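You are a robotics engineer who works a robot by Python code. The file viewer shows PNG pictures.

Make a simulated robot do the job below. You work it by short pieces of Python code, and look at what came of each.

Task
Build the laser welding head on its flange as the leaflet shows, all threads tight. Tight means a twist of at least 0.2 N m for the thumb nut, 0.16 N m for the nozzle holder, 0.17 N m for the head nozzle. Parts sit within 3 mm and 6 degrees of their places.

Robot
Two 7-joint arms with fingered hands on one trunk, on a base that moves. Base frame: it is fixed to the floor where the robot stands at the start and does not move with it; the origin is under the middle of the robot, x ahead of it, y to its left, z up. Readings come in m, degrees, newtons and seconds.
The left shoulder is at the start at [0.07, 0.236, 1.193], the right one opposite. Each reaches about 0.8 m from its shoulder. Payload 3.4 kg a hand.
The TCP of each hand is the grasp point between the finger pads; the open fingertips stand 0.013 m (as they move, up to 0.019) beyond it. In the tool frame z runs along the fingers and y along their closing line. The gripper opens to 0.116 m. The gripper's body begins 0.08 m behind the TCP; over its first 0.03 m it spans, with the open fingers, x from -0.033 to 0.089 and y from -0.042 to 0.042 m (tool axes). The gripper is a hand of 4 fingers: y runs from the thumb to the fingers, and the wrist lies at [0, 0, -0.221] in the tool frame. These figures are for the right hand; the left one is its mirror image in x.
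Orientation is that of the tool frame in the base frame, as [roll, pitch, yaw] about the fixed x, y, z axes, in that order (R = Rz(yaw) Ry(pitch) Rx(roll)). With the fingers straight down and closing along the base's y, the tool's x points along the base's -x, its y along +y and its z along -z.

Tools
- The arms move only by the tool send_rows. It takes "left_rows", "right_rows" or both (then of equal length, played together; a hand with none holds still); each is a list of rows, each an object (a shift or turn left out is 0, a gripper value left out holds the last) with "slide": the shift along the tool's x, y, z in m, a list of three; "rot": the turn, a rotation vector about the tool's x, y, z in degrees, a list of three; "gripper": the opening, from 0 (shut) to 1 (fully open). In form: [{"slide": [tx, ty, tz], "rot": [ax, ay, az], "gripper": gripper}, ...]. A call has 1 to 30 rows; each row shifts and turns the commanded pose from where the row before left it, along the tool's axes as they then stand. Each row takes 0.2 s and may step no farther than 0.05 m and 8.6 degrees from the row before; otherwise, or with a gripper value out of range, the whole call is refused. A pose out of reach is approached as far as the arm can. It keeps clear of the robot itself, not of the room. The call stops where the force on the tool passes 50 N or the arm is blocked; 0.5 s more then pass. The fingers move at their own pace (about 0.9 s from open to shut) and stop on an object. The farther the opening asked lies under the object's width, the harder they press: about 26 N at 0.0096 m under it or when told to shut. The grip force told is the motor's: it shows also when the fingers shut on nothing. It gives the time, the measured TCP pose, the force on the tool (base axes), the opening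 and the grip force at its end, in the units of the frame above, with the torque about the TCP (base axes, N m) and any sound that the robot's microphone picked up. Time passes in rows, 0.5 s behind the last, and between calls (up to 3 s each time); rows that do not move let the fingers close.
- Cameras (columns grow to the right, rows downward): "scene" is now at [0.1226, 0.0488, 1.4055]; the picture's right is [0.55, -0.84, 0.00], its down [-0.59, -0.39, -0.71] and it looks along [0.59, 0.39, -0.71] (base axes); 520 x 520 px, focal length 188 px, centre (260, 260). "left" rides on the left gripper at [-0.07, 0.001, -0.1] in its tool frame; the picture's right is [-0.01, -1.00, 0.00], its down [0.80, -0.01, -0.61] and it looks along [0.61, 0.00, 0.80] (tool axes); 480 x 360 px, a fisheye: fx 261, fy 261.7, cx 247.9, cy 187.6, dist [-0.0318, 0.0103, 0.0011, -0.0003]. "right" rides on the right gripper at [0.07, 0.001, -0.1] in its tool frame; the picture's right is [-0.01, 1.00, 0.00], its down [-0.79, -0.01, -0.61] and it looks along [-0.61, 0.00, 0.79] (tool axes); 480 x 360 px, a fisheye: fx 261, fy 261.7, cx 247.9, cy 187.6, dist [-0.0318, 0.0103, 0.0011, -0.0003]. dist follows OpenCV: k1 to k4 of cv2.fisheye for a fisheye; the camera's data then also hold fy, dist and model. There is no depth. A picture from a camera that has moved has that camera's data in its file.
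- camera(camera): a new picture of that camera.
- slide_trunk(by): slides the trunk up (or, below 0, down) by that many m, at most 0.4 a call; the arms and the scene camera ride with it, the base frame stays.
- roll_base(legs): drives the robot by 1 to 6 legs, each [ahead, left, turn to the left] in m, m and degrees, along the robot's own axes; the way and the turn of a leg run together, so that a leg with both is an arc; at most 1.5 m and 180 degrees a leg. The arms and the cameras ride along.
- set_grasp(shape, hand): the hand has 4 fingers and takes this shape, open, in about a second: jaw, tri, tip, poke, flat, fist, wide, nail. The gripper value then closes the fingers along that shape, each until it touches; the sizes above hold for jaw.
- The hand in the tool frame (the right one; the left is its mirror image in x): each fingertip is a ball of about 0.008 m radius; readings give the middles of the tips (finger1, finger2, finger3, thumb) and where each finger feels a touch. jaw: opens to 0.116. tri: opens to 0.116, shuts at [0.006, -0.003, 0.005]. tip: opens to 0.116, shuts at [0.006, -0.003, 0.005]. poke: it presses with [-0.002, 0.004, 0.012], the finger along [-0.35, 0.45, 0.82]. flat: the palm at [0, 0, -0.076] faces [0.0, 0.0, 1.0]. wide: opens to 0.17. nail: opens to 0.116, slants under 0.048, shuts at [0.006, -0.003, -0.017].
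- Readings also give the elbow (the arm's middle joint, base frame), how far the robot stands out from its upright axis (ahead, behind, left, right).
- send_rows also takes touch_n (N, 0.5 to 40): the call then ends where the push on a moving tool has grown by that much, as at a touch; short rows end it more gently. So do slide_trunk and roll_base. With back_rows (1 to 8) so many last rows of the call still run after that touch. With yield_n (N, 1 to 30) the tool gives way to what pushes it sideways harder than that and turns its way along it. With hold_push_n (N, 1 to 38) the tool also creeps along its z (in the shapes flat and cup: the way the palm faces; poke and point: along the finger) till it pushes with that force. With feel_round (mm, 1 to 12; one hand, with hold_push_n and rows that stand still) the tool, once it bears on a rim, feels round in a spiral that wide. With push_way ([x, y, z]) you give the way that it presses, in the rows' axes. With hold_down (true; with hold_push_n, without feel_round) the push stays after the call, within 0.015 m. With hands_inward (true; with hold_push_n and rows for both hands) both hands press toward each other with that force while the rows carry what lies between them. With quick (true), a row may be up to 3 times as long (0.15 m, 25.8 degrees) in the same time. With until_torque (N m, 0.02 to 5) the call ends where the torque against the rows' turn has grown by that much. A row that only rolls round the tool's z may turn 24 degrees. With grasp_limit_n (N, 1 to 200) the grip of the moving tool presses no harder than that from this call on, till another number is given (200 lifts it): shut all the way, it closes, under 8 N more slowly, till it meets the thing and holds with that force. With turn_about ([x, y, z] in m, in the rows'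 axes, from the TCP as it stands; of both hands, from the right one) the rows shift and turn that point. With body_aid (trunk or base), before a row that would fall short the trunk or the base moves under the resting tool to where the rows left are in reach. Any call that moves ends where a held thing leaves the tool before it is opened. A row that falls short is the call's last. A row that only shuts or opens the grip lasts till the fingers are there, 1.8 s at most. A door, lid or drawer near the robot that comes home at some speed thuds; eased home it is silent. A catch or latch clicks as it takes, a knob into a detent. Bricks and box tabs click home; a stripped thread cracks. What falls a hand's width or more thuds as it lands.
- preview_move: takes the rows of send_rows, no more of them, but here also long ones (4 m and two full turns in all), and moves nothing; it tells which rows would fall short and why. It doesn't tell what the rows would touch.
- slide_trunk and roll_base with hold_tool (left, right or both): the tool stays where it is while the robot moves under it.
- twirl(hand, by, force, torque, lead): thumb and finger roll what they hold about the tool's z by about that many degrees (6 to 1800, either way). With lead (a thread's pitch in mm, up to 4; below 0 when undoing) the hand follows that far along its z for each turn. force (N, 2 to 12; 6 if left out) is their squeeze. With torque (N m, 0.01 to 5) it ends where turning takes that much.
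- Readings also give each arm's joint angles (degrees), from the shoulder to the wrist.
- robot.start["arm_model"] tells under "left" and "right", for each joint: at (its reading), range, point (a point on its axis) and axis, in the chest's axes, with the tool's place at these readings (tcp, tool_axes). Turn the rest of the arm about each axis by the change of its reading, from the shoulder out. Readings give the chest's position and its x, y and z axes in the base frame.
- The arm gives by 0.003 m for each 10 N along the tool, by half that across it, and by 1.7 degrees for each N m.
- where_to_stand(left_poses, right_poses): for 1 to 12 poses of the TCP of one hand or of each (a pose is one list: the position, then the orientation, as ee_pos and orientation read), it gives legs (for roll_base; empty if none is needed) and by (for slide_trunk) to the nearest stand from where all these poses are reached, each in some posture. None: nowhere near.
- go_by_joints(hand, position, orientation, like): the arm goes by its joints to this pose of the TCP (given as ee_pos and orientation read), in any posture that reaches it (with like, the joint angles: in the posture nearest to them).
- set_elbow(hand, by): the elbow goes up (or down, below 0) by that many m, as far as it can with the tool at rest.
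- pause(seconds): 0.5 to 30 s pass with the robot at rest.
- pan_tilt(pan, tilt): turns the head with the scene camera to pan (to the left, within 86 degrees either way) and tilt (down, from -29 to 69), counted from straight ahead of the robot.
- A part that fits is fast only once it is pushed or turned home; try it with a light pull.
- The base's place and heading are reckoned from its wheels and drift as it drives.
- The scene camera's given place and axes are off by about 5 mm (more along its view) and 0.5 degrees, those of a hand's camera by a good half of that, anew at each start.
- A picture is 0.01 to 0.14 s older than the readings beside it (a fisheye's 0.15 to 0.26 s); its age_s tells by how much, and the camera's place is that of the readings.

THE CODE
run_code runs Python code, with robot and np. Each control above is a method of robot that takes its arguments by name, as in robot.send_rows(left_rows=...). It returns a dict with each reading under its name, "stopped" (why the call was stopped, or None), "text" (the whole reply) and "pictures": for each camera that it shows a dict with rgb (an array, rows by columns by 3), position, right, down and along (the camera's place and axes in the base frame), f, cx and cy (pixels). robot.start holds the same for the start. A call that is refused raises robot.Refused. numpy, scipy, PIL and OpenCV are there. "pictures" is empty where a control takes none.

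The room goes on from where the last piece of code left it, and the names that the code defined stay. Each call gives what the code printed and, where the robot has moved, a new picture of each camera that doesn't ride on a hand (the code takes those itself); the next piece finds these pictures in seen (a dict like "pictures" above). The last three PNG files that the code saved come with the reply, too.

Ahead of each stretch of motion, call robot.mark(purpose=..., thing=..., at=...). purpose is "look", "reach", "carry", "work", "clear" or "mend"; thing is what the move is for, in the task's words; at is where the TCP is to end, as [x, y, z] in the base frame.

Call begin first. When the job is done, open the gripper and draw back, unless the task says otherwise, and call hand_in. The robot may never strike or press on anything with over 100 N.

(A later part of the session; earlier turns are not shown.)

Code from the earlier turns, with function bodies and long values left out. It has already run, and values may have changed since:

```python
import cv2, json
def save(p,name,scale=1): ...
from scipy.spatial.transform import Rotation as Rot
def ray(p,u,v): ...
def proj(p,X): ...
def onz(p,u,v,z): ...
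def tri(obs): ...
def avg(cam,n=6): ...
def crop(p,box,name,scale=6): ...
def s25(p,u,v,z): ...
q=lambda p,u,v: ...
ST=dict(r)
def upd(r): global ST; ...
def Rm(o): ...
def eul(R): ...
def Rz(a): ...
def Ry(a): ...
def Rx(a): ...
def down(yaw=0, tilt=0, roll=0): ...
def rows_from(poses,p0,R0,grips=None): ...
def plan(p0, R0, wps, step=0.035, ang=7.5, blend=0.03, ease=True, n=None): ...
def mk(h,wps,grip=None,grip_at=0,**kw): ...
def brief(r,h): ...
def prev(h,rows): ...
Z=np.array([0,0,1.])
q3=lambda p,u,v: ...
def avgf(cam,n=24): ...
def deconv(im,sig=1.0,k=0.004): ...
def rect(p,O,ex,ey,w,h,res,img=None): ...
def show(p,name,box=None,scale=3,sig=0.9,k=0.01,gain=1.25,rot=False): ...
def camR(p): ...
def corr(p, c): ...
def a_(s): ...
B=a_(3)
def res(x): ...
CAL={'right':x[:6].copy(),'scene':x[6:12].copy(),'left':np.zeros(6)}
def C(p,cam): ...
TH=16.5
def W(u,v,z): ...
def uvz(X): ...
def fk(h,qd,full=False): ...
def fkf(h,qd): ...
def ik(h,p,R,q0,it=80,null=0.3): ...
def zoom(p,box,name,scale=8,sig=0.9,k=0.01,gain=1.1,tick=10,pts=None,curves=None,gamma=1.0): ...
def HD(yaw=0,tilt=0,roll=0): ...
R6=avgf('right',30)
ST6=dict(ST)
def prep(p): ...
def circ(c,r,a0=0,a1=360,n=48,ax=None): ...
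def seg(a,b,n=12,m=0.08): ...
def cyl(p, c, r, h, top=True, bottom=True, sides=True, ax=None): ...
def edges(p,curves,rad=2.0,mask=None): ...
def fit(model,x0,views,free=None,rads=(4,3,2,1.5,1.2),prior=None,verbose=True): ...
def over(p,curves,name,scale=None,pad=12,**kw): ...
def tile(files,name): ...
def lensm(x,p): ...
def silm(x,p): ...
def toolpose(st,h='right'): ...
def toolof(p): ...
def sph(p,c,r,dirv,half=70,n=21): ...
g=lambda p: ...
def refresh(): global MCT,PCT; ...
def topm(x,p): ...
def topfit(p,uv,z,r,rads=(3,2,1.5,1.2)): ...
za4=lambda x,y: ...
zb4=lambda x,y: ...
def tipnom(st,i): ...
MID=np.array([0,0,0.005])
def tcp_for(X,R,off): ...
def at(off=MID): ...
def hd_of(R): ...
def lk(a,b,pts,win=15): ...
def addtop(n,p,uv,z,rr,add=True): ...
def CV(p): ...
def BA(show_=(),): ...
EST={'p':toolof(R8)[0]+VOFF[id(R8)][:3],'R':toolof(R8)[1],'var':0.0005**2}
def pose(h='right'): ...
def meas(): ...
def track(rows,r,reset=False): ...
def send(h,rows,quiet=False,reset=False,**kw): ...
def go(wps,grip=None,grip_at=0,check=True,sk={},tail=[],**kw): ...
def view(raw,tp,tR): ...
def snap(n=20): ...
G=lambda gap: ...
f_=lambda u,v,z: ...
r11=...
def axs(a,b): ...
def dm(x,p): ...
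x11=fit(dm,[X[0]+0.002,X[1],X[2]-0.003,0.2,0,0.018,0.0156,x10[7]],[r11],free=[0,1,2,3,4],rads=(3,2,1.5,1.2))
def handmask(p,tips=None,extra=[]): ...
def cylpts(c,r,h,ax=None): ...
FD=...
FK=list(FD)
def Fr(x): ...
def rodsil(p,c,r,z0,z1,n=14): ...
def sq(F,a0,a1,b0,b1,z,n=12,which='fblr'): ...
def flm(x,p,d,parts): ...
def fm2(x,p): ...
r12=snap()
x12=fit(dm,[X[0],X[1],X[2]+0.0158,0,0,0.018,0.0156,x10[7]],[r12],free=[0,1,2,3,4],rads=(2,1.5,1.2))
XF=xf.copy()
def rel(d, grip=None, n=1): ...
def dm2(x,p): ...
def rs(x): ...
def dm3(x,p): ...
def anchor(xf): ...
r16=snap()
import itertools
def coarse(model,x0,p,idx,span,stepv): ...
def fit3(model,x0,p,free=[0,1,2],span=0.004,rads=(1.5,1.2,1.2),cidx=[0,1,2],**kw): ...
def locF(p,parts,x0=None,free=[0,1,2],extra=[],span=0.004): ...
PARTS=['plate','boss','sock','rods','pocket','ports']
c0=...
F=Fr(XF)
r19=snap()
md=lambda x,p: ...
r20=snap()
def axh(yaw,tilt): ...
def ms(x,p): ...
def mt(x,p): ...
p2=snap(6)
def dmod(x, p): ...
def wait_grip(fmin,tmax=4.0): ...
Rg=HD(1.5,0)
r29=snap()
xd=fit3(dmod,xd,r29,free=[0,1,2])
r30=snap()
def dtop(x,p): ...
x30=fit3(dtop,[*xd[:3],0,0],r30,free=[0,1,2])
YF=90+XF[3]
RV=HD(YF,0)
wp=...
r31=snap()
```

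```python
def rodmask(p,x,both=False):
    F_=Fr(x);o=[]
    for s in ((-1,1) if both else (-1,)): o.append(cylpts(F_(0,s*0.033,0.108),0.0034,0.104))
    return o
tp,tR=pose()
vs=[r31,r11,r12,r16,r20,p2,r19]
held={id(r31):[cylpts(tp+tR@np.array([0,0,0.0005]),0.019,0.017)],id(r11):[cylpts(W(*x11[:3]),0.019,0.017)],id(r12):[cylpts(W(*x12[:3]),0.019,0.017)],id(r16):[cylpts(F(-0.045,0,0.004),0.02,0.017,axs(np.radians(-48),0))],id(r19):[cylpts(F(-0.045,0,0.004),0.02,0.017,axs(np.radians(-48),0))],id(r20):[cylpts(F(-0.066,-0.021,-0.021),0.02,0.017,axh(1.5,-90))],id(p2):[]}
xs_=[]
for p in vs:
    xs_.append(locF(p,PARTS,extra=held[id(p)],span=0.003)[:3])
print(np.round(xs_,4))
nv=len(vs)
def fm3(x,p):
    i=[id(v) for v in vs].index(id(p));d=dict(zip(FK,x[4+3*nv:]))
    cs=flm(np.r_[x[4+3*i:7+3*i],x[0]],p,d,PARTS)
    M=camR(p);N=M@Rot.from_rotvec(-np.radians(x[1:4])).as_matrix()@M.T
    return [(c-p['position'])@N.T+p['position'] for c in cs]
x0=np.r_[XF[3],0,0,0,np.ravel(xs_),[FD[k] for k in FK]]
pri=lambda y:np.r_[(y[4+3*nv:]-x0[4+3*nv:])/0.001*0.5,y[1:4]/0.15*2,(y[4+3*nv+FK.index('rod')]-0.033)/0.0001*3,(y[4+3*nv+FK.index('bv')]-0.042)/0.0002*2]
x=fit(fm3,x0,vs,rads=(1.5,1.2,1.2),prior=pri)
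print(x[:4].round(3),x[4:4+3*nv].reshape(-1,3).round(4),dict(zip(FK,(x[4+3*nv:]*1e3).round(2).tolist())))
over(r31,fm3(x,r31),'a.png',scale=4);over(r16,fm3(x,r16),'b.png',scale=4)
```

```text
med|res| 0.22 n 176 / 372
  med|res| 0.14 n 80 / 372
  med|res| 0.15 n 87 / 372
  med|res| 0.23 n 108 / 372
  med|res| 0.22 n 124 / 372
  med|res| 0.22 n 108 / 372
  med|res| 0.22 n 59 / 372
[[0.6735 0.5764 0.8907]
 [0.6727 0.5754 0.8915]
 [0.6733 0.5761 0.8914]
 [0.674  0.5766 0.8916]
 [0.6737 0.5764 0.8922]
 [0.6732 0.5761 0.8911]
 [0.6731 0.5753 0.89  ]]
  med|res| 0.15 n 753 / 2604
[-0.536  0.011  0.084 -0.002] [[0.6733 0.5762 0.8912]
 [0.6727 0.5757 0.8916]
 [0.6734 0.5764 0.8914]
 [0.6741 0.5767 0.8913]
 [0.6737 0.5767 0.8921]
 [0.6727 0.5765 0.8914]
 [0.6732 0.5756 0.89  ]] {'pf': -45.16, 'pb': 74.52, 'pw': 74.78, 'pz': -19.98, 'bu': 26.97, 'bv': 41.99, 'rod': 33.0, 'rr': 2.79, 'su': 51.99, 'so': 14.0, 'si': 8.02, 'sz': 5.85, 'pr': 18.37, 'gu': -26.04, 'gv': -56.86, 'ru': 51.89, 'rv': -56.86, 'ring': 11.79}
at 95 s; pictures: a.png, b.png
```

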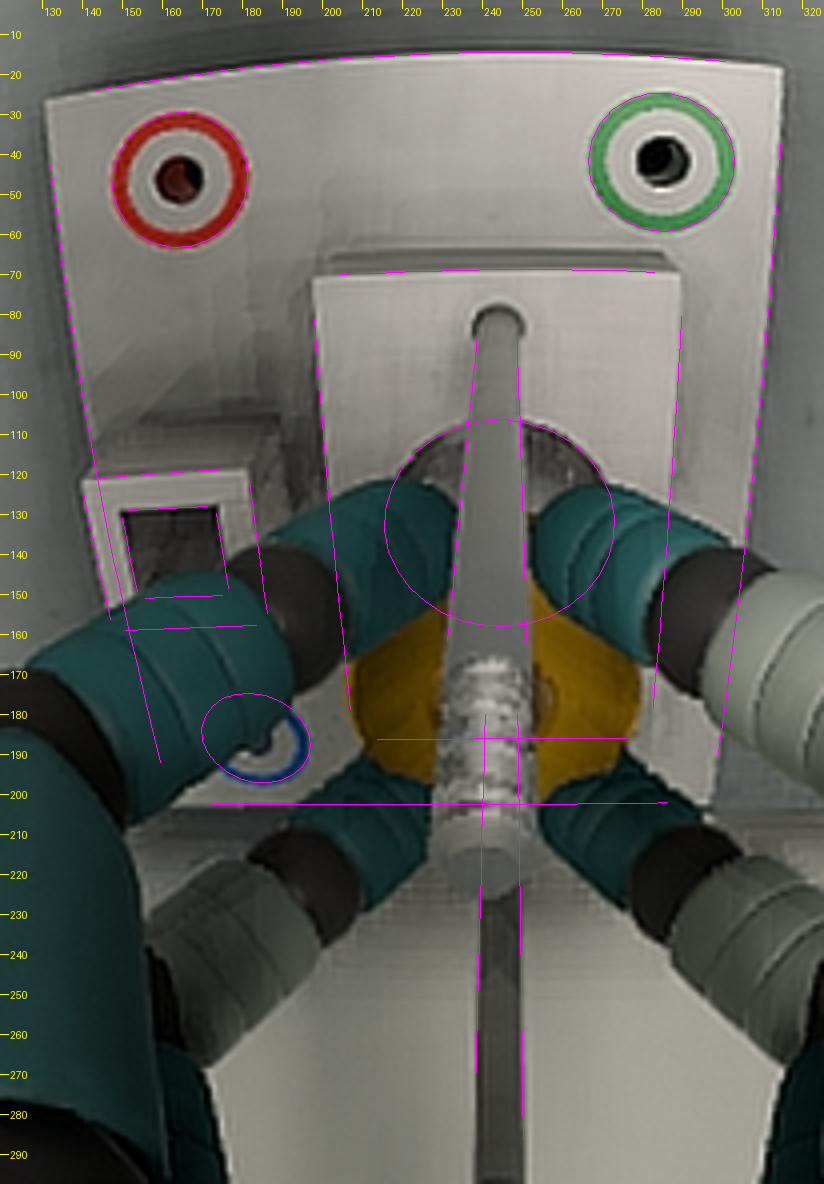

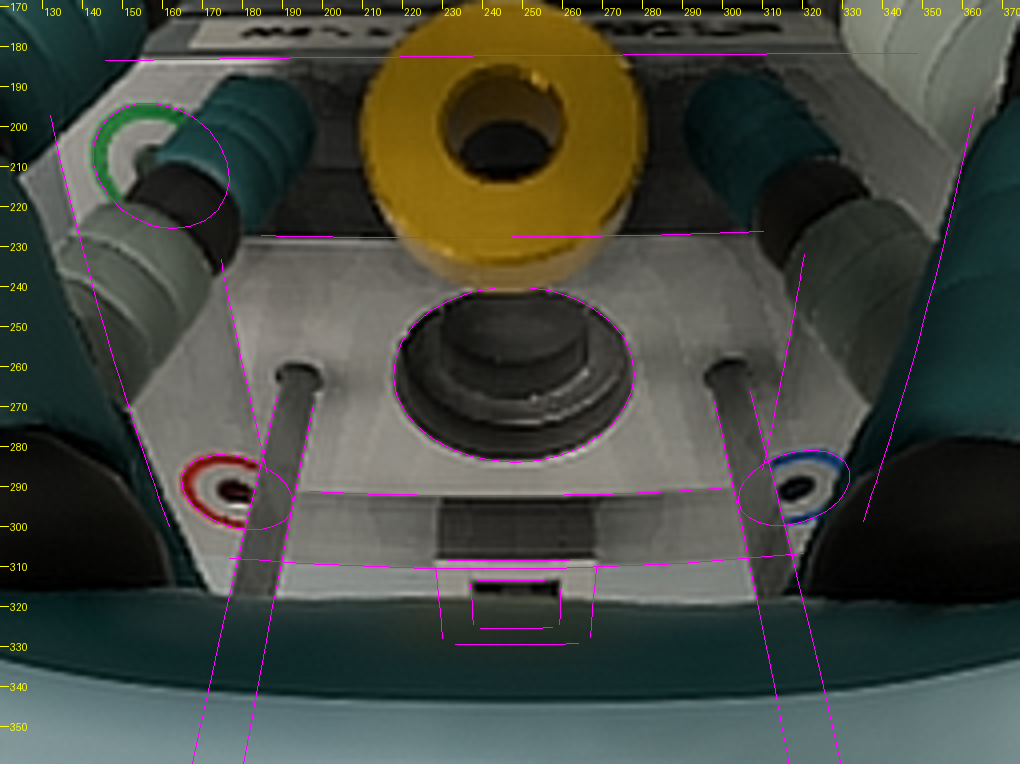

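```python
FD.update(dict(zip(FK,x[4+3*nv:])));FD.update(gv=-0.057,rv=-0.057,ru=0.052,gu=-0.026,sz=0.006,pr=0.0184)
CAL['right'][3:]+=np.radians(x[1:4])*0
xf=locF(r31,PARTS,extra=held[id(r31)]+rodmask(r31,XF),span=0.002);print(xf,at(MID))
r31['mask']=handmask(r31,tips=np.array(ST['right_fingertips'])[[0,3]],extra=rodmask(r31,xf))
def darc(x,p):
    c=W(*x[:3]);return [circ(c-Z*0.0008,0.018,-25,35,14),circ(c-Z*0.0008,0.018,145,205,14),circ(c,0.0081,150,210,8)]
X=at(MID);r31['mask']=None
x31=fit3(darc,[X[0],X[1],X[2]+0.003],r31,span=0.003);print(x31,(x31-X)*1e3,(x31-xf[:3])*1e3)
over(r31,darc(x31,r31),'a.png',gamma=0.7)
r30['mask']=None
def darc0(x,p):
    c=W(*x[:3]);return [circ(c-Z*0.0008,0.018,65,125,14),circ(c-Z*0.0008,0.018,235,295,14),circ(c-Z*0.0008,0.018,-15,15,8),circ(c-Z*0.0152,0.018,168,192,6)]
X0=uvz(r30['tp']+r30['tR']@MID);x30=fit3(darc0,[X0[0],X0[1],X0[2]+0.003],r30,span=0.003);print((x30-X0)*1e3)
over(r30,darc0(x30,r30),'b.png',gamma=0.7)
```

```text
med|res| 0.15 n 166 / 372
[ 0.67353635  0.57631653  0.89106418 -0.53      ] [0.67354122 0.57614584 0.9357342 ]
  med|res| 0.18 n 35 / 36
[0.67377596 0.57869525 0.93710623] [0.23473512 2.54941288 1.37202945] [ 0.23960729  2.37872345 46.04204537]
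  med|res| 0.14 n 31 / 42
[ 0.59204358 -0.08577884  3.97041589]
at 95 s; pictures: a.png, b.png
```

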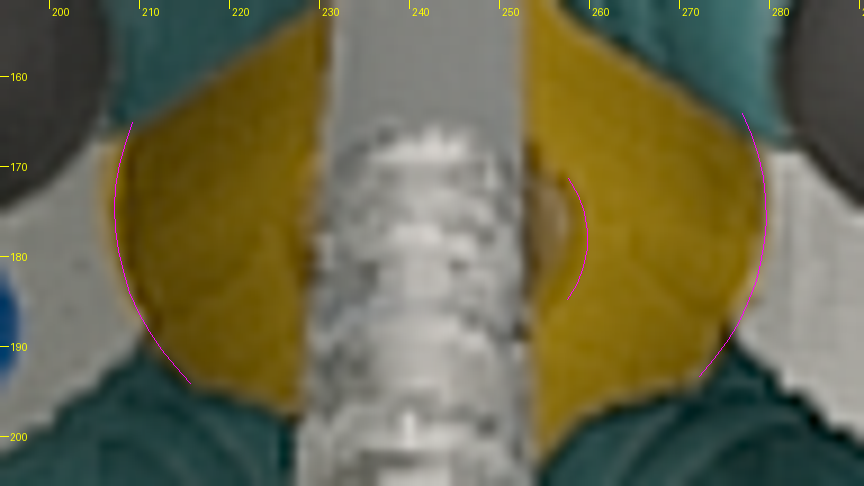

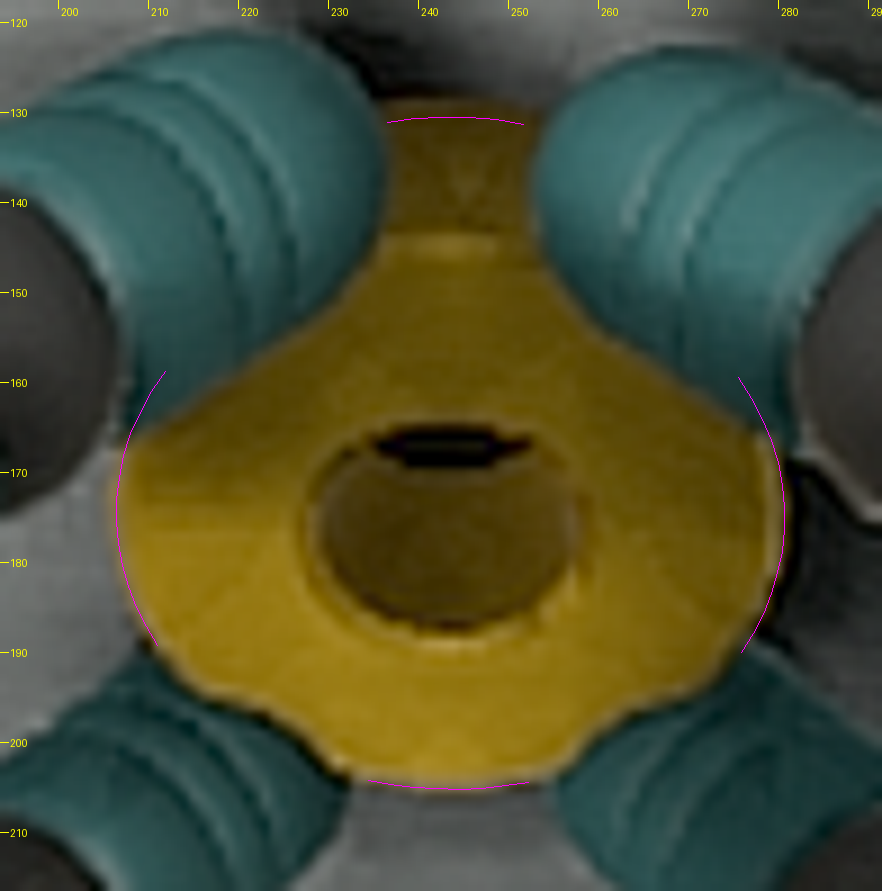

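```python
XF=xf.copy();F=Fr(XF);EST['var']=0.0002**2
rows=rel(W(-0.0002,0.0002,-0.014),n=3)+rel(-Z*0.022,n=20)
r=send('right',rows,touch_n=2.0)
print(r['text'][:400])
r32=snap();show(r32,'a.png',gain=1.2)
xf=locF(r32,PARTS,extra=[cylpts(W(*at(MID))+Z*0.004,0.019,0.017)]+rodmask(r32,XF),span=0.004);print(xf,((at(MID)-xf[:3])*1e3).round(1))
```

```text
t=99.9 stop=None F=[0.8, 0.8, -0.8] T=[-0.05, -0.01, 0.0] gap=0.0136 gf=15.1 J=[89.5, 31.3, -102.5, 63.3, 95.3, -78.6, -97.8] elb=[0.6  0.29 1.19]
   n 23 tcp [0.6733 0.5764 0.9048] inn [0.1 0.6 0.3] hd [89.55 -0.16 -0.  ] tips [[18.8, 11.6, 3.3], [-19.2, 11.6, 2.5], [-19.3, -13.9, 3.2], [19.2, -11.1, 3.3]]
   right_touch : [[0.014, 0.0088, 0.0029], [-0.0153, 0.01, 0.0034], [-0.0139, -0.0114, 0.0032], [0.0147, -0.0076, 0.0033]]
time: 99.9
left_ee_pos: [-0.1349, 0.5441, 0.4294]
left_orientation: [-179.9, 20.0, -113.1]
left_force: [-0.1, 0.1, -0.5]
left_wrist_torque: [0.0, 0.02, -0.01]
left_finger_gap: 0.0162
left_gripper_force: 0.0
left_shape: jaw
left_fingertips: [[-0.0189, 0.0169, 0.005], [0.0193, 0.0162, 0.0055], [0.0203, -0.0168, 0.0049], [-0.0192, -0.0169, 0.0045]]
left_joint angles: [-21.5, 4.5, -3.3, 43.7, -149.6, 
  med|res| 0.14 n 123 / 372
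[ 0.67419016  0.57648138  0.89001144 -0.53      ] [-0.8 -0.1  9.7]
at 100 s; pictures: scene, a.png
```

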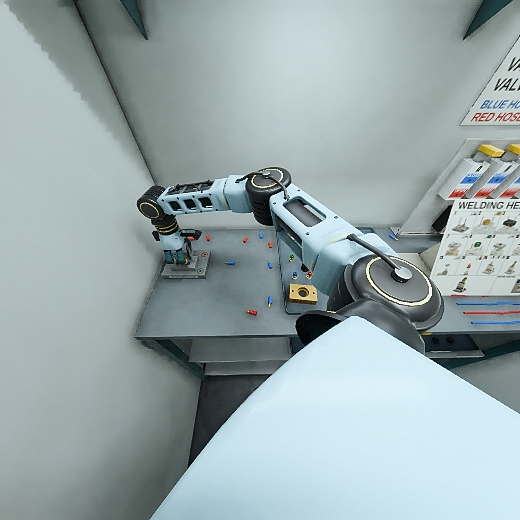

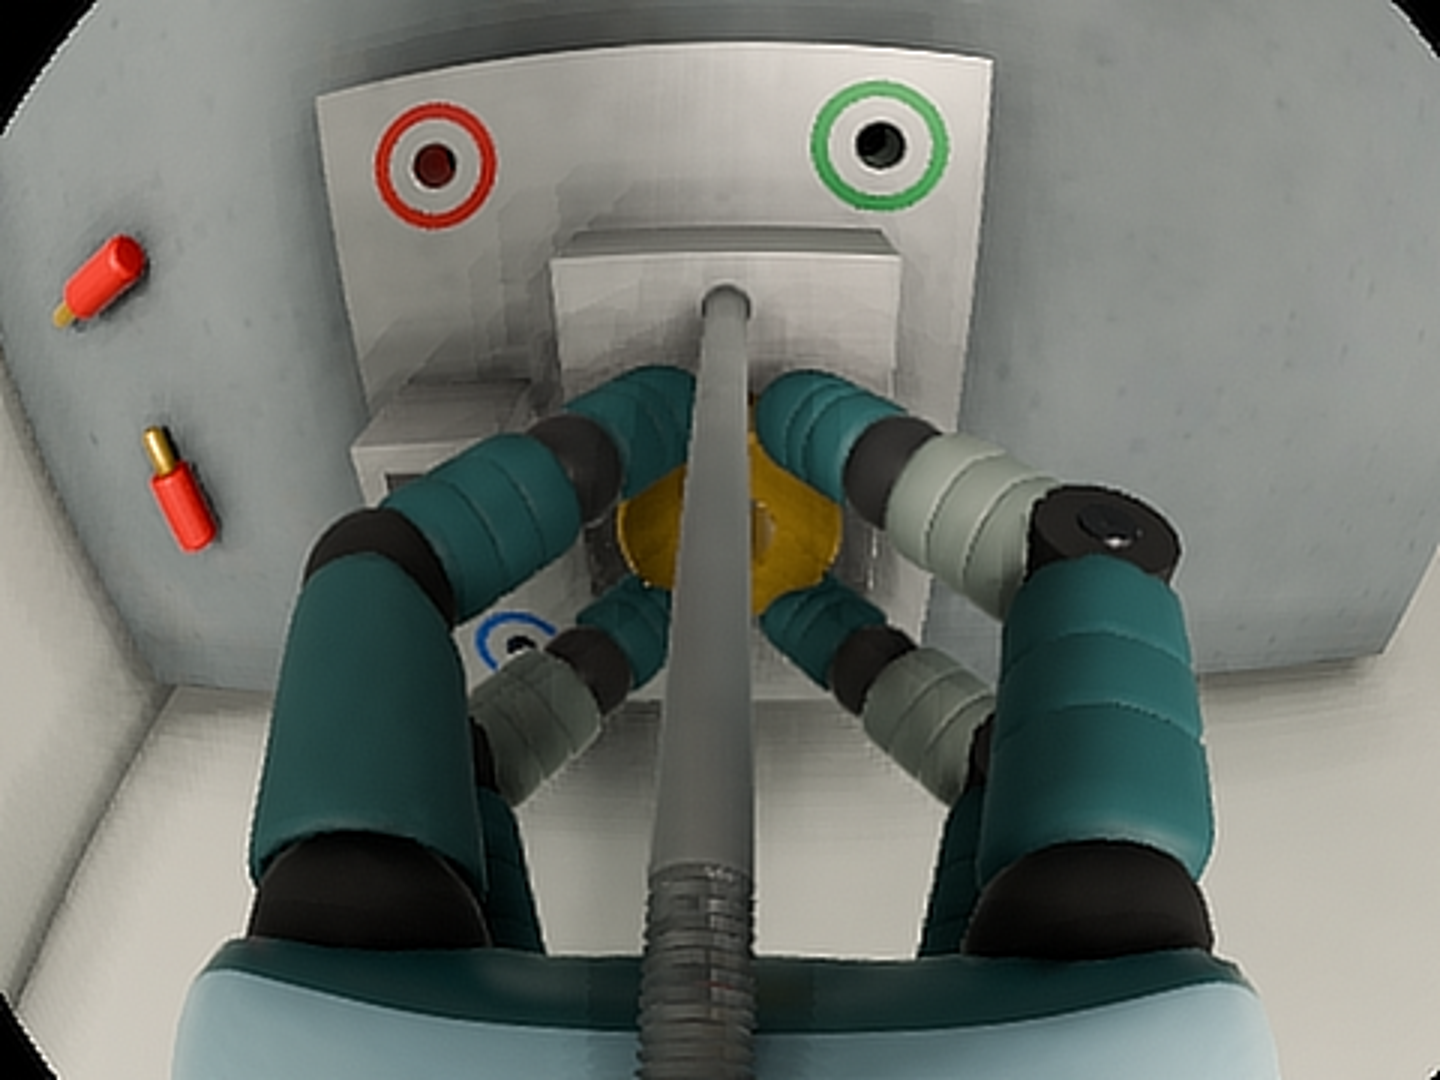

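```python
r=send('right',[{'gripper':G(0.034)},{},{}])
r33=snap();show(r33,'a.png',gain=1.2)
xf=locF(r33,PARTS,extra=[cylpts(F(0,0,0.008),0.019,0.008)]+rodmask(r33,XF),span=0.003);print(xf,((at(MID)-xf[:3])*1e3).round(1))
r33['mask']=handmask(r33,extra=rodmask(r33,xf))
x33=fit3(lambda x,p:[circ(W(*x[:3])-Z*0.0008,0.018,n=60)],[xf[0],xf[1],xf[2]+0.008],r33,free=[2],cidx=[2],span=0.005);print((x33-xf[:3])*1e3)
over(r33,[circ(W(*x33)-Z*0.0008,0.018),circ(Fr(xf)(0,0,0),0.0184)],'b.png',gamma=0.7)
```

```text
t=101.3 stop=None F=[-0.4, -0.3, -0.8] T=[0.01, -0.05, -0.01] gap=0.0342 gf=0.1 J=[89.4, 31.3, -102.5, 63.1, 95.2, -78.4, -97.9] elb=[0.6  0.28 1.19]
   n 3 tcp [0.6733 0.5764 0.9048] inn [ 0.4 -0.3 -0.8] hd [89.55 -0.16 -0.  ] tips [[18.7, 25.5, 4.5], [-19.7, 25.2, 4.6], [-19.0, -25.5, 5.1], [17.6, -25.1, 5.0]]
   left_mean force : [0.05, -0.03, 0.19]
   right_mean force : [-0.3, -0.22, -0.15]
  med|res| 0.14 n 139 / 372
[ 0.67339033  0.57622035  0.89100227 -0.53      ] [-0.   0.2  8.8]
  med|res| 0.51 n 32 / 60
[0.         0.         7.97903198]
at 101 s; pictures: scene, a.png, b.png
```

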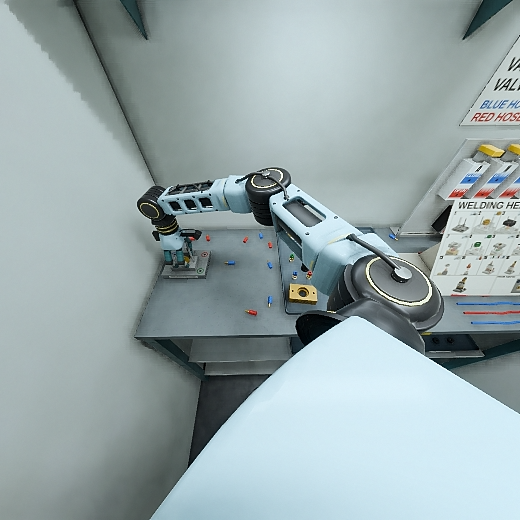

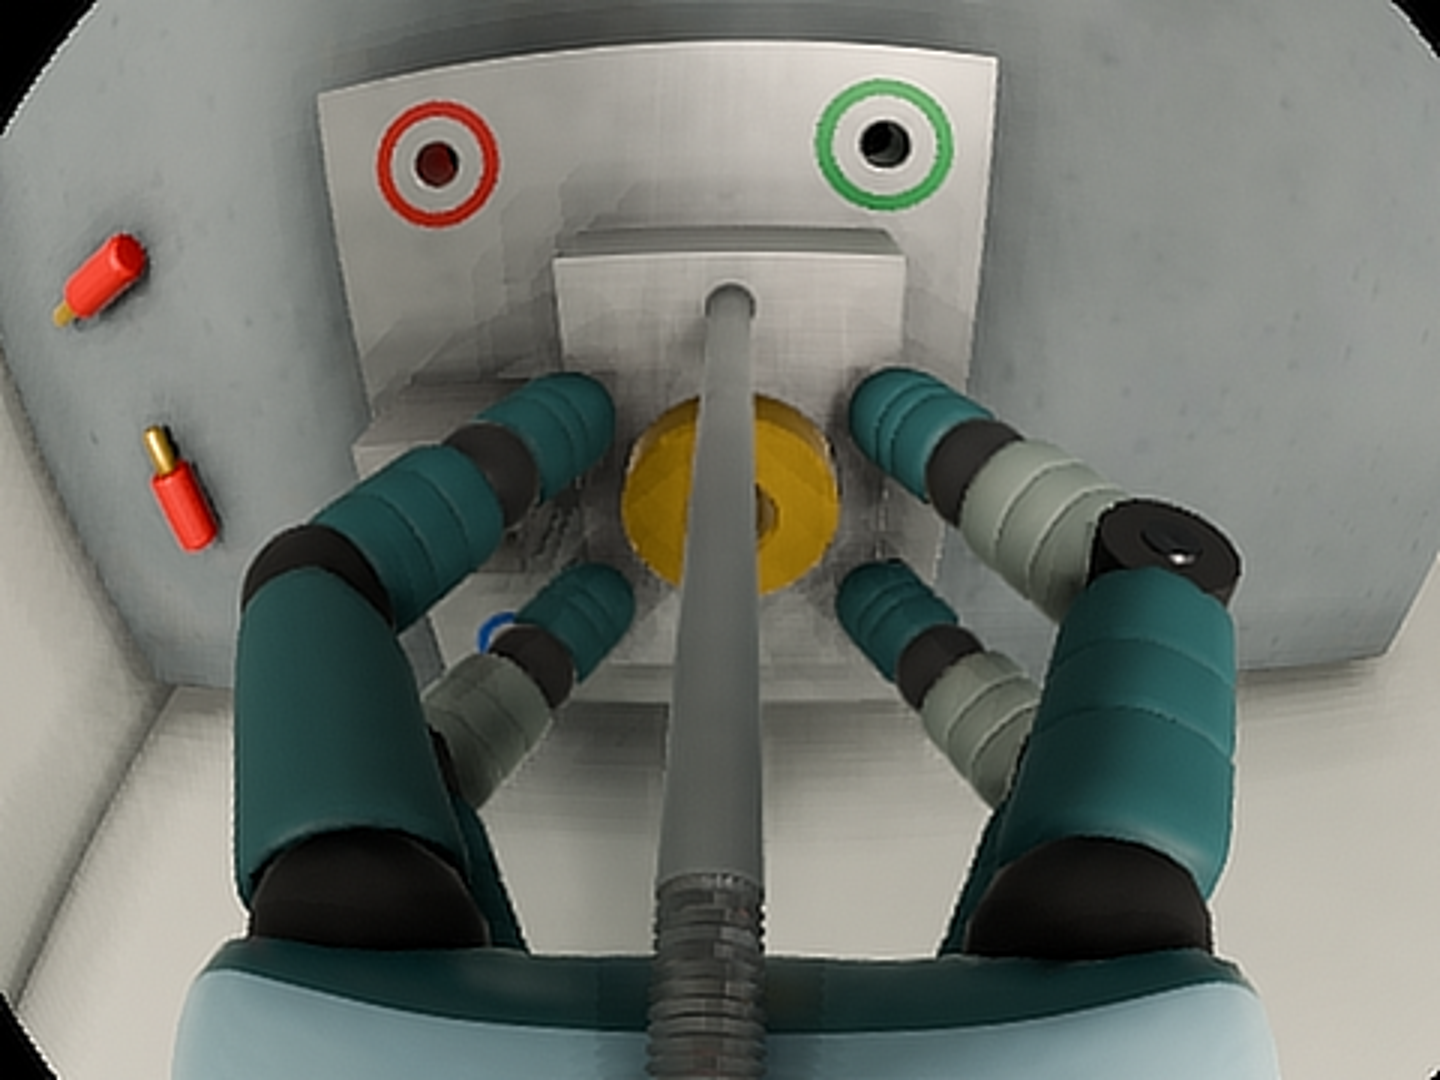

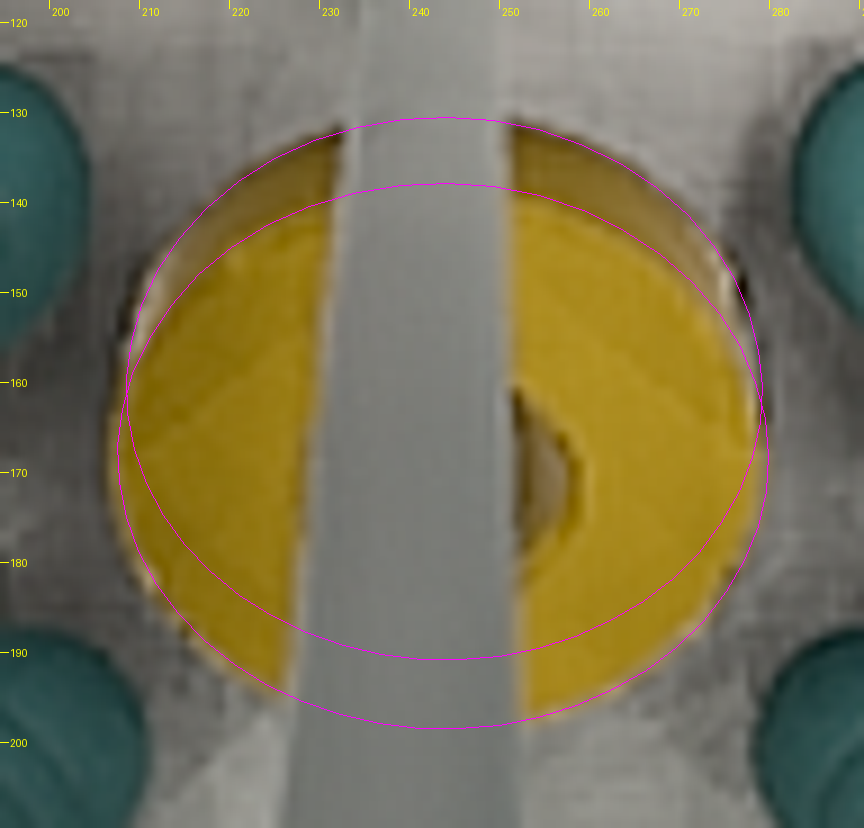

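```python
def blk(x,p,h=None,parts='tphs'):
    # x: u,v,ztop,yaw,height
    F_=Fr(x);h=x[4] if h is None else h;o=[]
    if 't' in parts:o+=sq(F_,-0.027,0.027,-0.042,0.042,0,16)
    if 'p' in parts:o+=[circ(F_(0,0,0),0.0184,n=32)]
    if 'h' in parts:o+=[circ(F_(0,s*0.033,0),HR,n=12) for s in (-1,1)]
    if 's' in parts:
        d=Rz(TH+x[3]).T@(p['position']-F_(0,0,0));w=''
        if d[0]<-0.035:w+='f'
        if d[0]>0.035:w+='b'
        if d[1]<-0.05:w+='r'
        if d[1]>0.05:w+='l'
        if w:o+=sq(F_,-0.027,0.027,-0.042,0.042,-h,16,w)
    return o
HR=0.0035
r6=CV(R6);R6['st']=ST6;r6['mask']=handmask(r6)
X=uvz(onz(r6,*B(290,130),0.881));a=uvz(onz(r6,*B(197,128),.881))-uvz(onz(r6,*B(385,141),.881));yw=np.degrees(np.arctan2(a[0],-a[1]));print(X,yw,np.linalg.norm(a))
x=coarse(blk,[*X,yw,0.025],r6,[0,1,2,3],[0.004,0.004,0.004,2],[0.0008]*3+[1]);xk=fit(blk,x,[r6],rads=(2,1.5,1.2));print(xk)
over(r6,blk(xk,r6),'a.png',gamma=0.6)
Rk=HD(90+xk[3])
wp=[(F(0,0,0.135),RV),(W(0.685,0.50,1.04),RV),(W(0.685,0.17,1.0),HD(70)),(W(xk[0],xk[1]+0.02,0.975),Rk),(W(xk[0],xk[1],0.935),Rk)]
rows=mk('right',wp,blend=0.03,step=0.04);print(len(rows));prev('right',rows)
```

```text
[ 0.64620369 -0.1079005   0.881     ] -17.01701535833996 0.06567589869313258
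  med|res| 0.13 n 151 / 152
[  0.64669577  -0.11027944   0.8796152  -17.16718889   0.02533977]
23
right hand would fall short: row 21 (row 21: joint 2 at its end (1 is at the shoulder); short by 0.024 m and 0.0 degrees; another posture of the arm reaches the last pose; with body_aid the robot looks for a place from which the rows are in reach)
right fingertips at the last pose, as now bent (base frame): [[0.626, 0.059, 0.928], [0.626, 0.097, 0.928], [0.676, 0.097, 0.928], [0.676, 0.06, 0.928]]
at 101 s; pictures: scene, a.png
```

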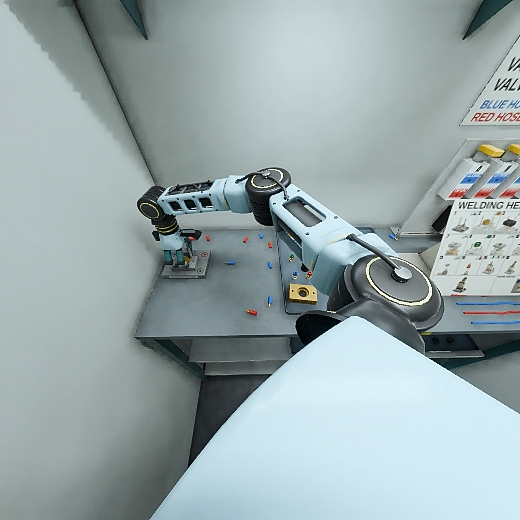

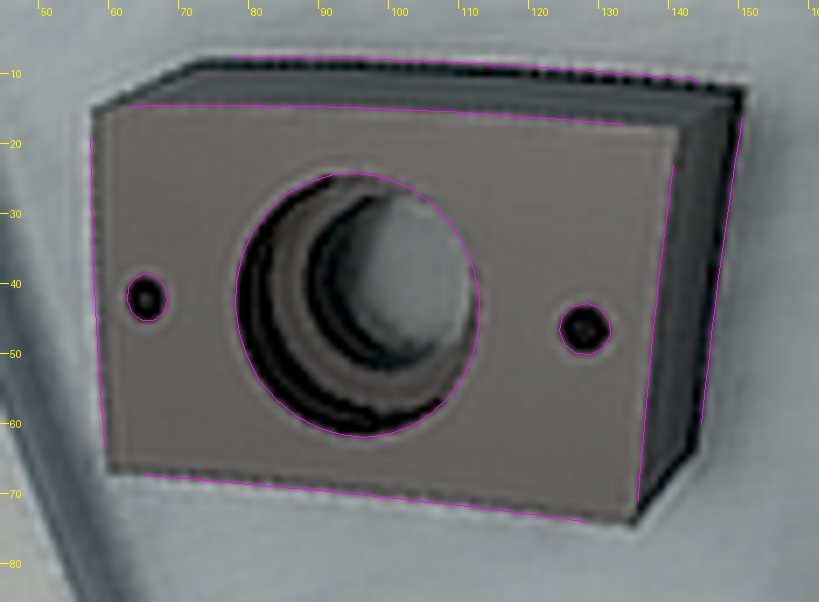

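```python
def try_go(cands,**kw):
    sk=kw.pop('sk',{});tail=kw.pop('tail',[{},{}])
    for i,wp in enumerate(cands):
        rows=mk('right',wp,**kw)
        o=robot.preview_move(right_rows=rows[:30])['text']
        if 'every row is in reach' in o and len(rows)<=30:
            print('path',i,len(rows));return send('right',rows+(tail if len(rows)+len(tail)<=30 else []),**sk)
        print('path',i,len(rows),o[:160])
UP=F(0,0,0.135)
robot.mark(purpose='reach',thing='black block',at=W(xk[0],xk[1],0.879).round(3).tolist())
end=(W(xk[0],xk[1],0.92),Rk)
c1=[(UP,RV),(W(0.685,0.50,1.04),RV),(W(0.69,0.17,0.975),HD(75)),(W(0.68,-0.02,0.94),Rk),end]
c2=[(UP,RV),(W(0.685,0.50,1.04),RV),(W(0.70,0.17,0.965),HD(75)),(W(0.71,-0.04,0.925),Rk),end]
r=try_go([c1,c2],blend=0.03,step=0.04,grip=G(0.072),grip_at=8)
if r:
    r34=snap();show(r34,'a.png',gain=1.2)
```

```text
path 0 23
t=107.2 stop=None F=[0.4, -0.4, -0.1] T=[0.01, -0.02, 0.0] gap=0.0721 gf=0.1 J=[83.9, 146.9, -99.8, 102.0, 92.5, -76.0, -158.0] elb=[ 0.35 -0.11  1.21]
   n 25 tcp [ 0.6468 -0.1101  0.9185] inn [ 0.2  0.2 -1.9] hd [72.75  0.08  0.  ] tips [[19.3, 43.9, 5.2], [-19.4, 43.7, 4.9], [-18.5, -43.6, 5.0], [17.9, -43.1, 5.9]]
   left_mean force : [-0.05, -0.39, -0.03]
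   right_mean force : [-0.04, 0.17, 0.03]
at 107 s; pictures: scene, a.png
```

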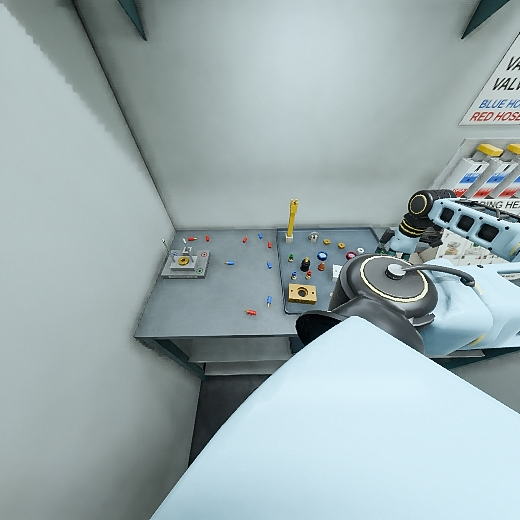

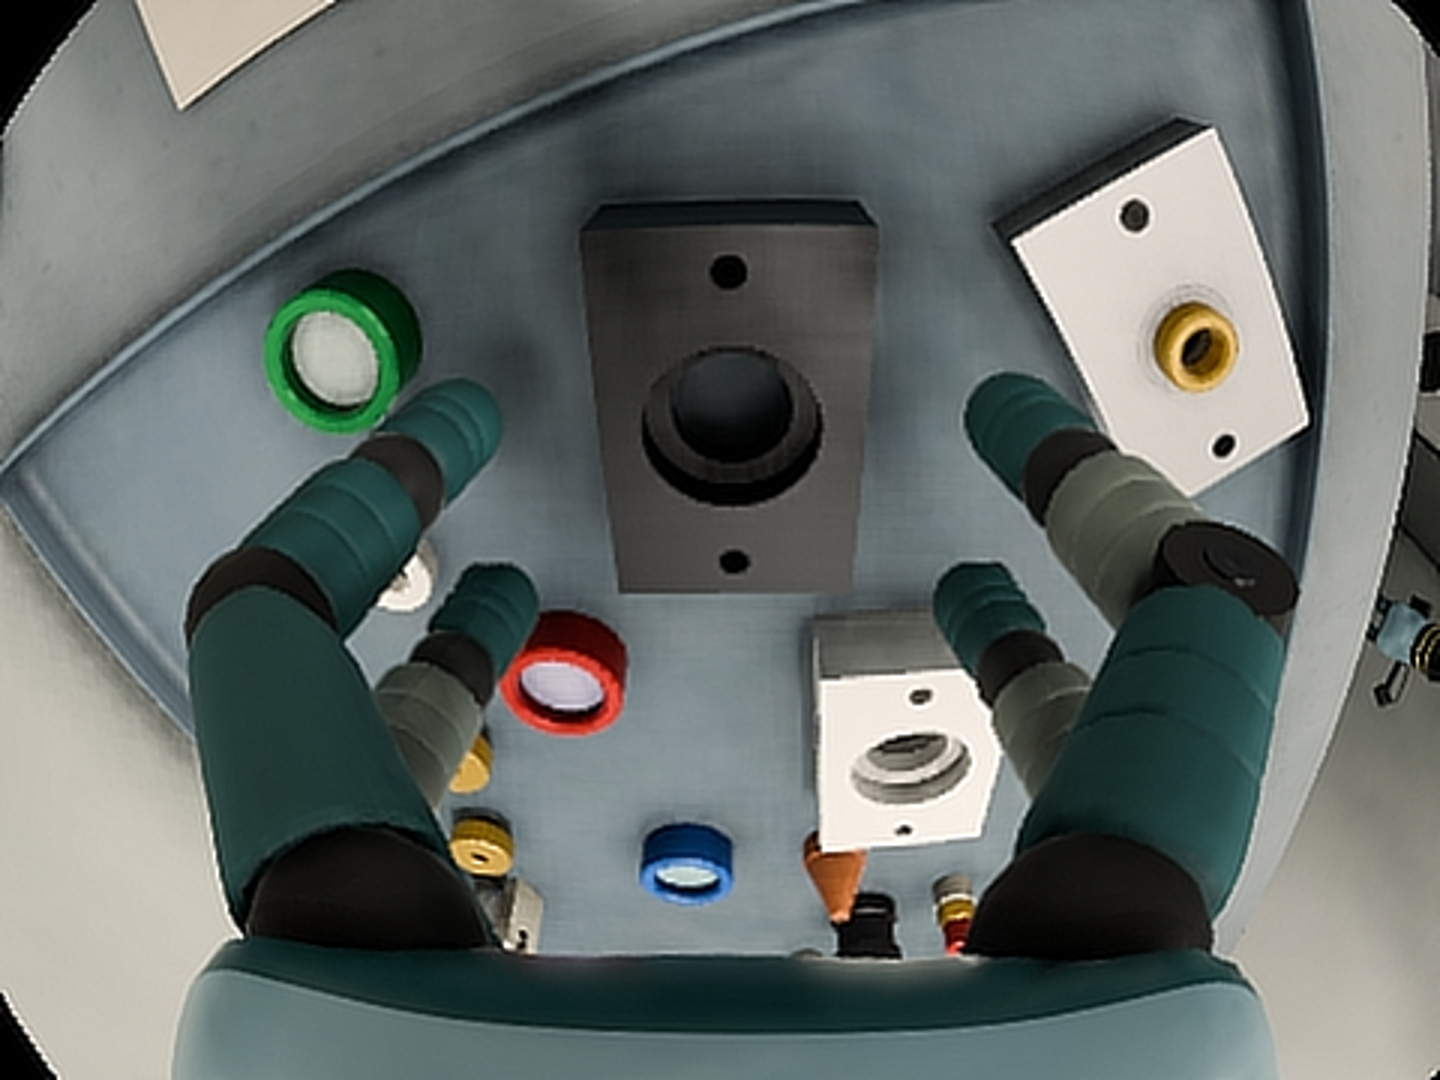

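```python
r34['mask']=handmask(r34)
def fitblk(p,x0,parts='tphs',span=0.004,free=[0,1,2,3],yspan=2):
    m=lambda x,q:blk(x,q,parts=parts)
    x=coarse(m,x0,p,[0,1,2,3],[span]*3+[yspan],[0.0005]*3+[0.7]);return fit(m,x,[p],free=free,rads=(1.5,1.2,1.2))
xk2=fitblk(r34,xk,free=[0,1,2,3,4]);print(xk2)
hh=fit(lambda x,p:[circ(Fr(xk2)(0,s*x[1],0),x[0],n=16) for s in (-1,1)]+[circ(Fr(xk2)(0,0,0),x[2],n=32)],[0.0035,0.033,0.0184],[r34],rads=(1.5,1.2));print(hh)
over(r34,blk(xk2,r34),'a.png',gamma=0.6)
X=uvz(onz(r34,*B(1183,340),0.868));a=uvz(onz(r34,*B(1134,215),.868))-uvz(onz(r34,*B(1223,445),.868));yw=np.degrees(np.arctan2(a[0],-a[1]));print(X,yw,np.linalg.norm(a))
c0=(uvz(onz(r34,*B(1134,215),.868))+uvz(onz(r34,*B(1223,445),.868)))/2
xpl=fitblk(r34,[*c0,yw,0.013],parts='ths',span=0.005,free=[0,1,2,3,4]);print('plate',xpl)
over(r34,blk(xpl,r34,parts='ths'),'b.png',gamma=0.8)
```

```text
Traceback (most recent call last):
  File "code70", line 6, in <module>
    xk2=fitblk(r34,xk,free=[0,1,2,3,4]);print(xk2)
  File "code70", line 5, in fitblk
    x=coarse(m,x0,p,[0,1,2,3],[span]*3+[yspan],[0.0005]*3+[0.7]);return fit(m,x,[p],free=free,rads=(1.5,1.2,1.2))
  File "code44", line 17, in coarse
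    a=cv2.remap(gx,uv[...,0],uv[...,1],cv2.INTER_LINEAR);b=cv2.remap(gy,uv[...,0],uv[...,1],cv2.INTER_LINEAR)
cv2.error: OpenCV(4.12.0) /io/opencv/modules/imgproc/src/imgwarp.cpp:1713: error: (-215:Assertion failed) dst.cols < SHRT_MAX && dst.rows < SHRT_MAX && src.cols < SHRT_MAX && src.rows < SHRT_MAX in function 'remap'
at 107 s; pictures: none, as the robot has not moved
```

```python
def coarse(model,x0,p,idx,span,stepv):
    im=cv2.GaussianBlur(prep(p.get('raw',p)),(0,0),0.8);gx=cv2.Sobel(im,cv2.CV_32F,1,0,ksize=3)/8;gy=cv2.Sobel(im,cv2.CV_32F,0,1,ksize=3)/8
    m=p.get('mask');x0=np.array(x0,float)
    cs=model(x0,p);N=[]
    for c in cs:
        t=np.gradient(proj(p,c),axis=0);t/=np.linalg.norm(t,axis=1)[:,None]+1e-9;N.append(np.stack([-t[:,1],t[:,0]],1))
    N=np.vstack(N);uv0=proj(p,np.vstack(cs));J=[]
    for i,s in zip(idx,stepv):
        x=x0.copy();x[i]+=s;J.append(proj(p,np.vstack(model(x,p)))-uv0)
    J=np.array(J);H,W_=im.shape[:2]
    ok=(uv0[:,0]>3)&(uv0[:,0]<W_-4)&(uv0[:,1]>3)&(uv0[:,1]<H-4)
    if m is not None: ok&=~m[np.clip(uv0[:,1].round().astype(int),0,H-1),np.clip(uv0[:,0].round().astype(int),0,W_-1)]
    Gd=np.array(list(itertools.product(*[np.arange(-round(sp/s),round(sp/s)+1) for sp,s in zip(span,stepv)])),float);sc=[]
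    for k in range(0,len(Gd),8000):
        uv=(uv0[ok][None]+np.einsum('gk,knd->gnd',Gd[k:k+8000],J[:,ok])).astype(np.float32)
        a=cv2.remap(gx,uv[...,0],uv[...,1],cv2.INTER_LINEAR);b=cv2.remap(gy,uv[...,0],uv[...,1],cv2.INTER_LINEAR)
        g=np.linalg.norm(a*N[ok][None,:,0:1]+b*N[ok][None,:,1:2],axis=-1);sc.append(np.sqrt(np.minimum(g,40)).mean(1))
    x=x0.copy();x[idx]+=Gd[np.concatenate(sc).argmax()]*np.array(stepv);return x
xk2=fitblk(r34,xk,free=[0,1,2,3,4]);print(xk2)
hh=fit(lambda x,p:[circ(Fr(xk2)(0,s*x[1],0),x[0],n=16) for s in (-1,1)]+[circ(Fr(xk2)(0,0,0),x[2],n=32)],[0.0035,0.033,0.0184],[r34],rads=(1.5,1.2));print(hh)
over(r34,blk(xk2,r34),'a.png',gamma=0.6)
a=uvz(onz(r34,*B(1134,215),.868))-uvz(onz(r34,*B(1223,445),.868));yw=np.degrees(np.arctan2(a[0],-a[1]));print(yw,np.linalg.norm(a))
c0=(uvz(onz(r34,*B(1134,215),.868))+uvz(onz(r34,*B(1223,445),.868)))/2
xpl=fitblk(r34,[*c0,yw,0.013],parts='ths',span=0.005,free=[0,1,2,3,4]);print('plate',xpl)
over(r34,blk(xpl,r34,parts='ths'),'b.png',gamma=0.8)
```

```text
med|res| 0.17 n 134 / 136
[  0.64761248  -0.10925641   0.88047438 -16.93628679   0.02536399]
  med|res| 0.11 n 64 / 64
[0.00324059 0.03301246 0.01819856]
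19.089265348868377 0.0669298407492831
  med|res| 0.09 n 87 / 120
plate [ 5.43698854e-01 -9.91488674e-02  8.70666207e-01  1.90678994e+01
  1.52767811e-02]
at 107 s; pictures: a.png, b.png
```

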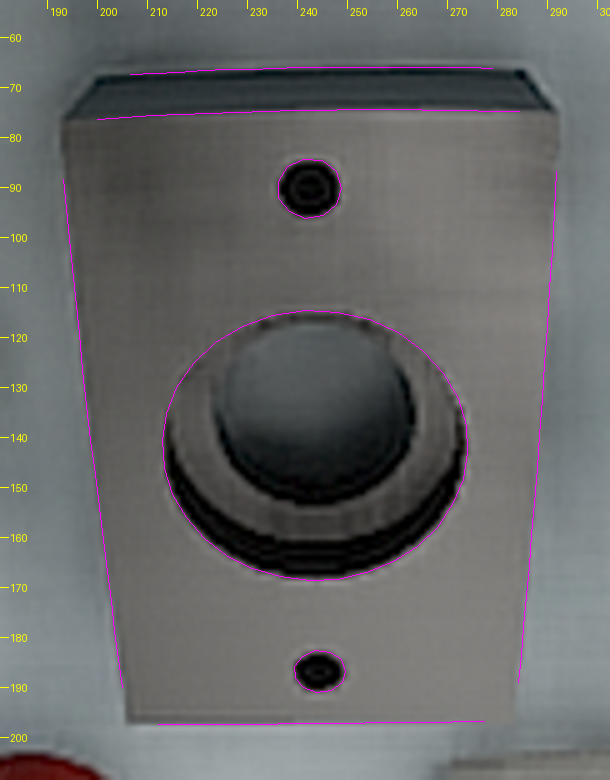

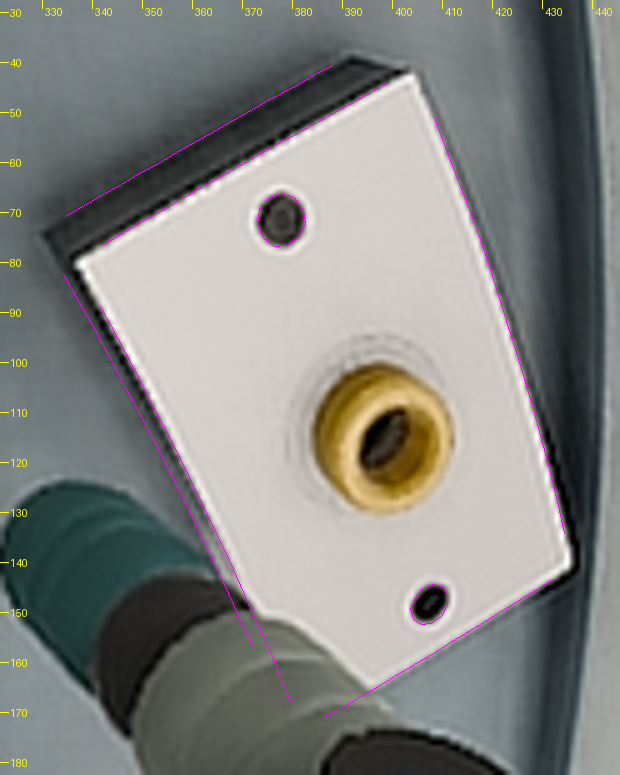

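```python
Rk=HD(90+xk2[3])
r=go([(tcp_for(W(xk2[0],xk2[1],xk2[2]-0.008),Rk,MID),Rk)],step=0.014,grip=G(0.066),tail=[{'gripper':0.0},{},{}],sk=dict(grasp_limit_n=20))
wait_grip(14,1.5)
r35=snap();show(r35,'a.png',gain=1.2)
r35['mask']=handmask(r35);HR=0.00328
xk3=fitblk(r35,xk2,span=0.003);print(xk3,at(MID),hd_of(EST['R']))
```

```text
t=110.5 stop=None F=[0.0, 0.4, 0.0] T=[0.0, -0.02, 0.05] gap=0.0478 gf=20.3 J=[81.4, 143.5, -107.1, 99.9, 93.6, -67.0, -158.3] elb=[ 0.36 -0.11  1.22]
   n 8 tcp [ 0.647  -0.1089  0.8773] inn [-1.3  0.7 -0.5] hd [73.13  0.31  0.18] tips [[18.9, 31.8, 4.8], [-19.0, 31.5, 5.0], [-18.8, -31.6, 5.2], [17.9, -31.1, 4.2]]
   left_mean force : [-0.27, -0.06, -0.04]
   right_mean force : [0.46, -0.26, 0.11]
   right_touch : [[0.0193, 0.0276, 0.0048], [-0.0193, 0.0262, 0.0052], [-0.0184, -0.027, 0.0043], [0.0179, -0.0265, 0.0031]]
  grip 20.3 gap 0.0478 t 0.0 tips [[18.9, 31.8, 4.8], [-19.0, 31.5, 5.0], [-18.8, -31.6, 5.2], [17.9, -31.1, 4.2]] touch [[0.0193, 0.0276, 0.0048], [-0.0193, 0.0262, 0.0052], [-0.0184, -0.027, 0.0043], [0.0179, -0.0265, 0.0031]] F [0.0, 0.4, 0.0]
  med|res| 0.15 n 107 / 136
[  0.64620556  -0.11001545   0.8809667  -17.37665186   0.02536399] [ 0.64704259 -0.10889425  0.87225945] (np.float64(73.13392248055877), np.float64(0.31001487223784785), np.float64(0.18118244202383918))
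at 111 s; pictures: scene, a.png
```

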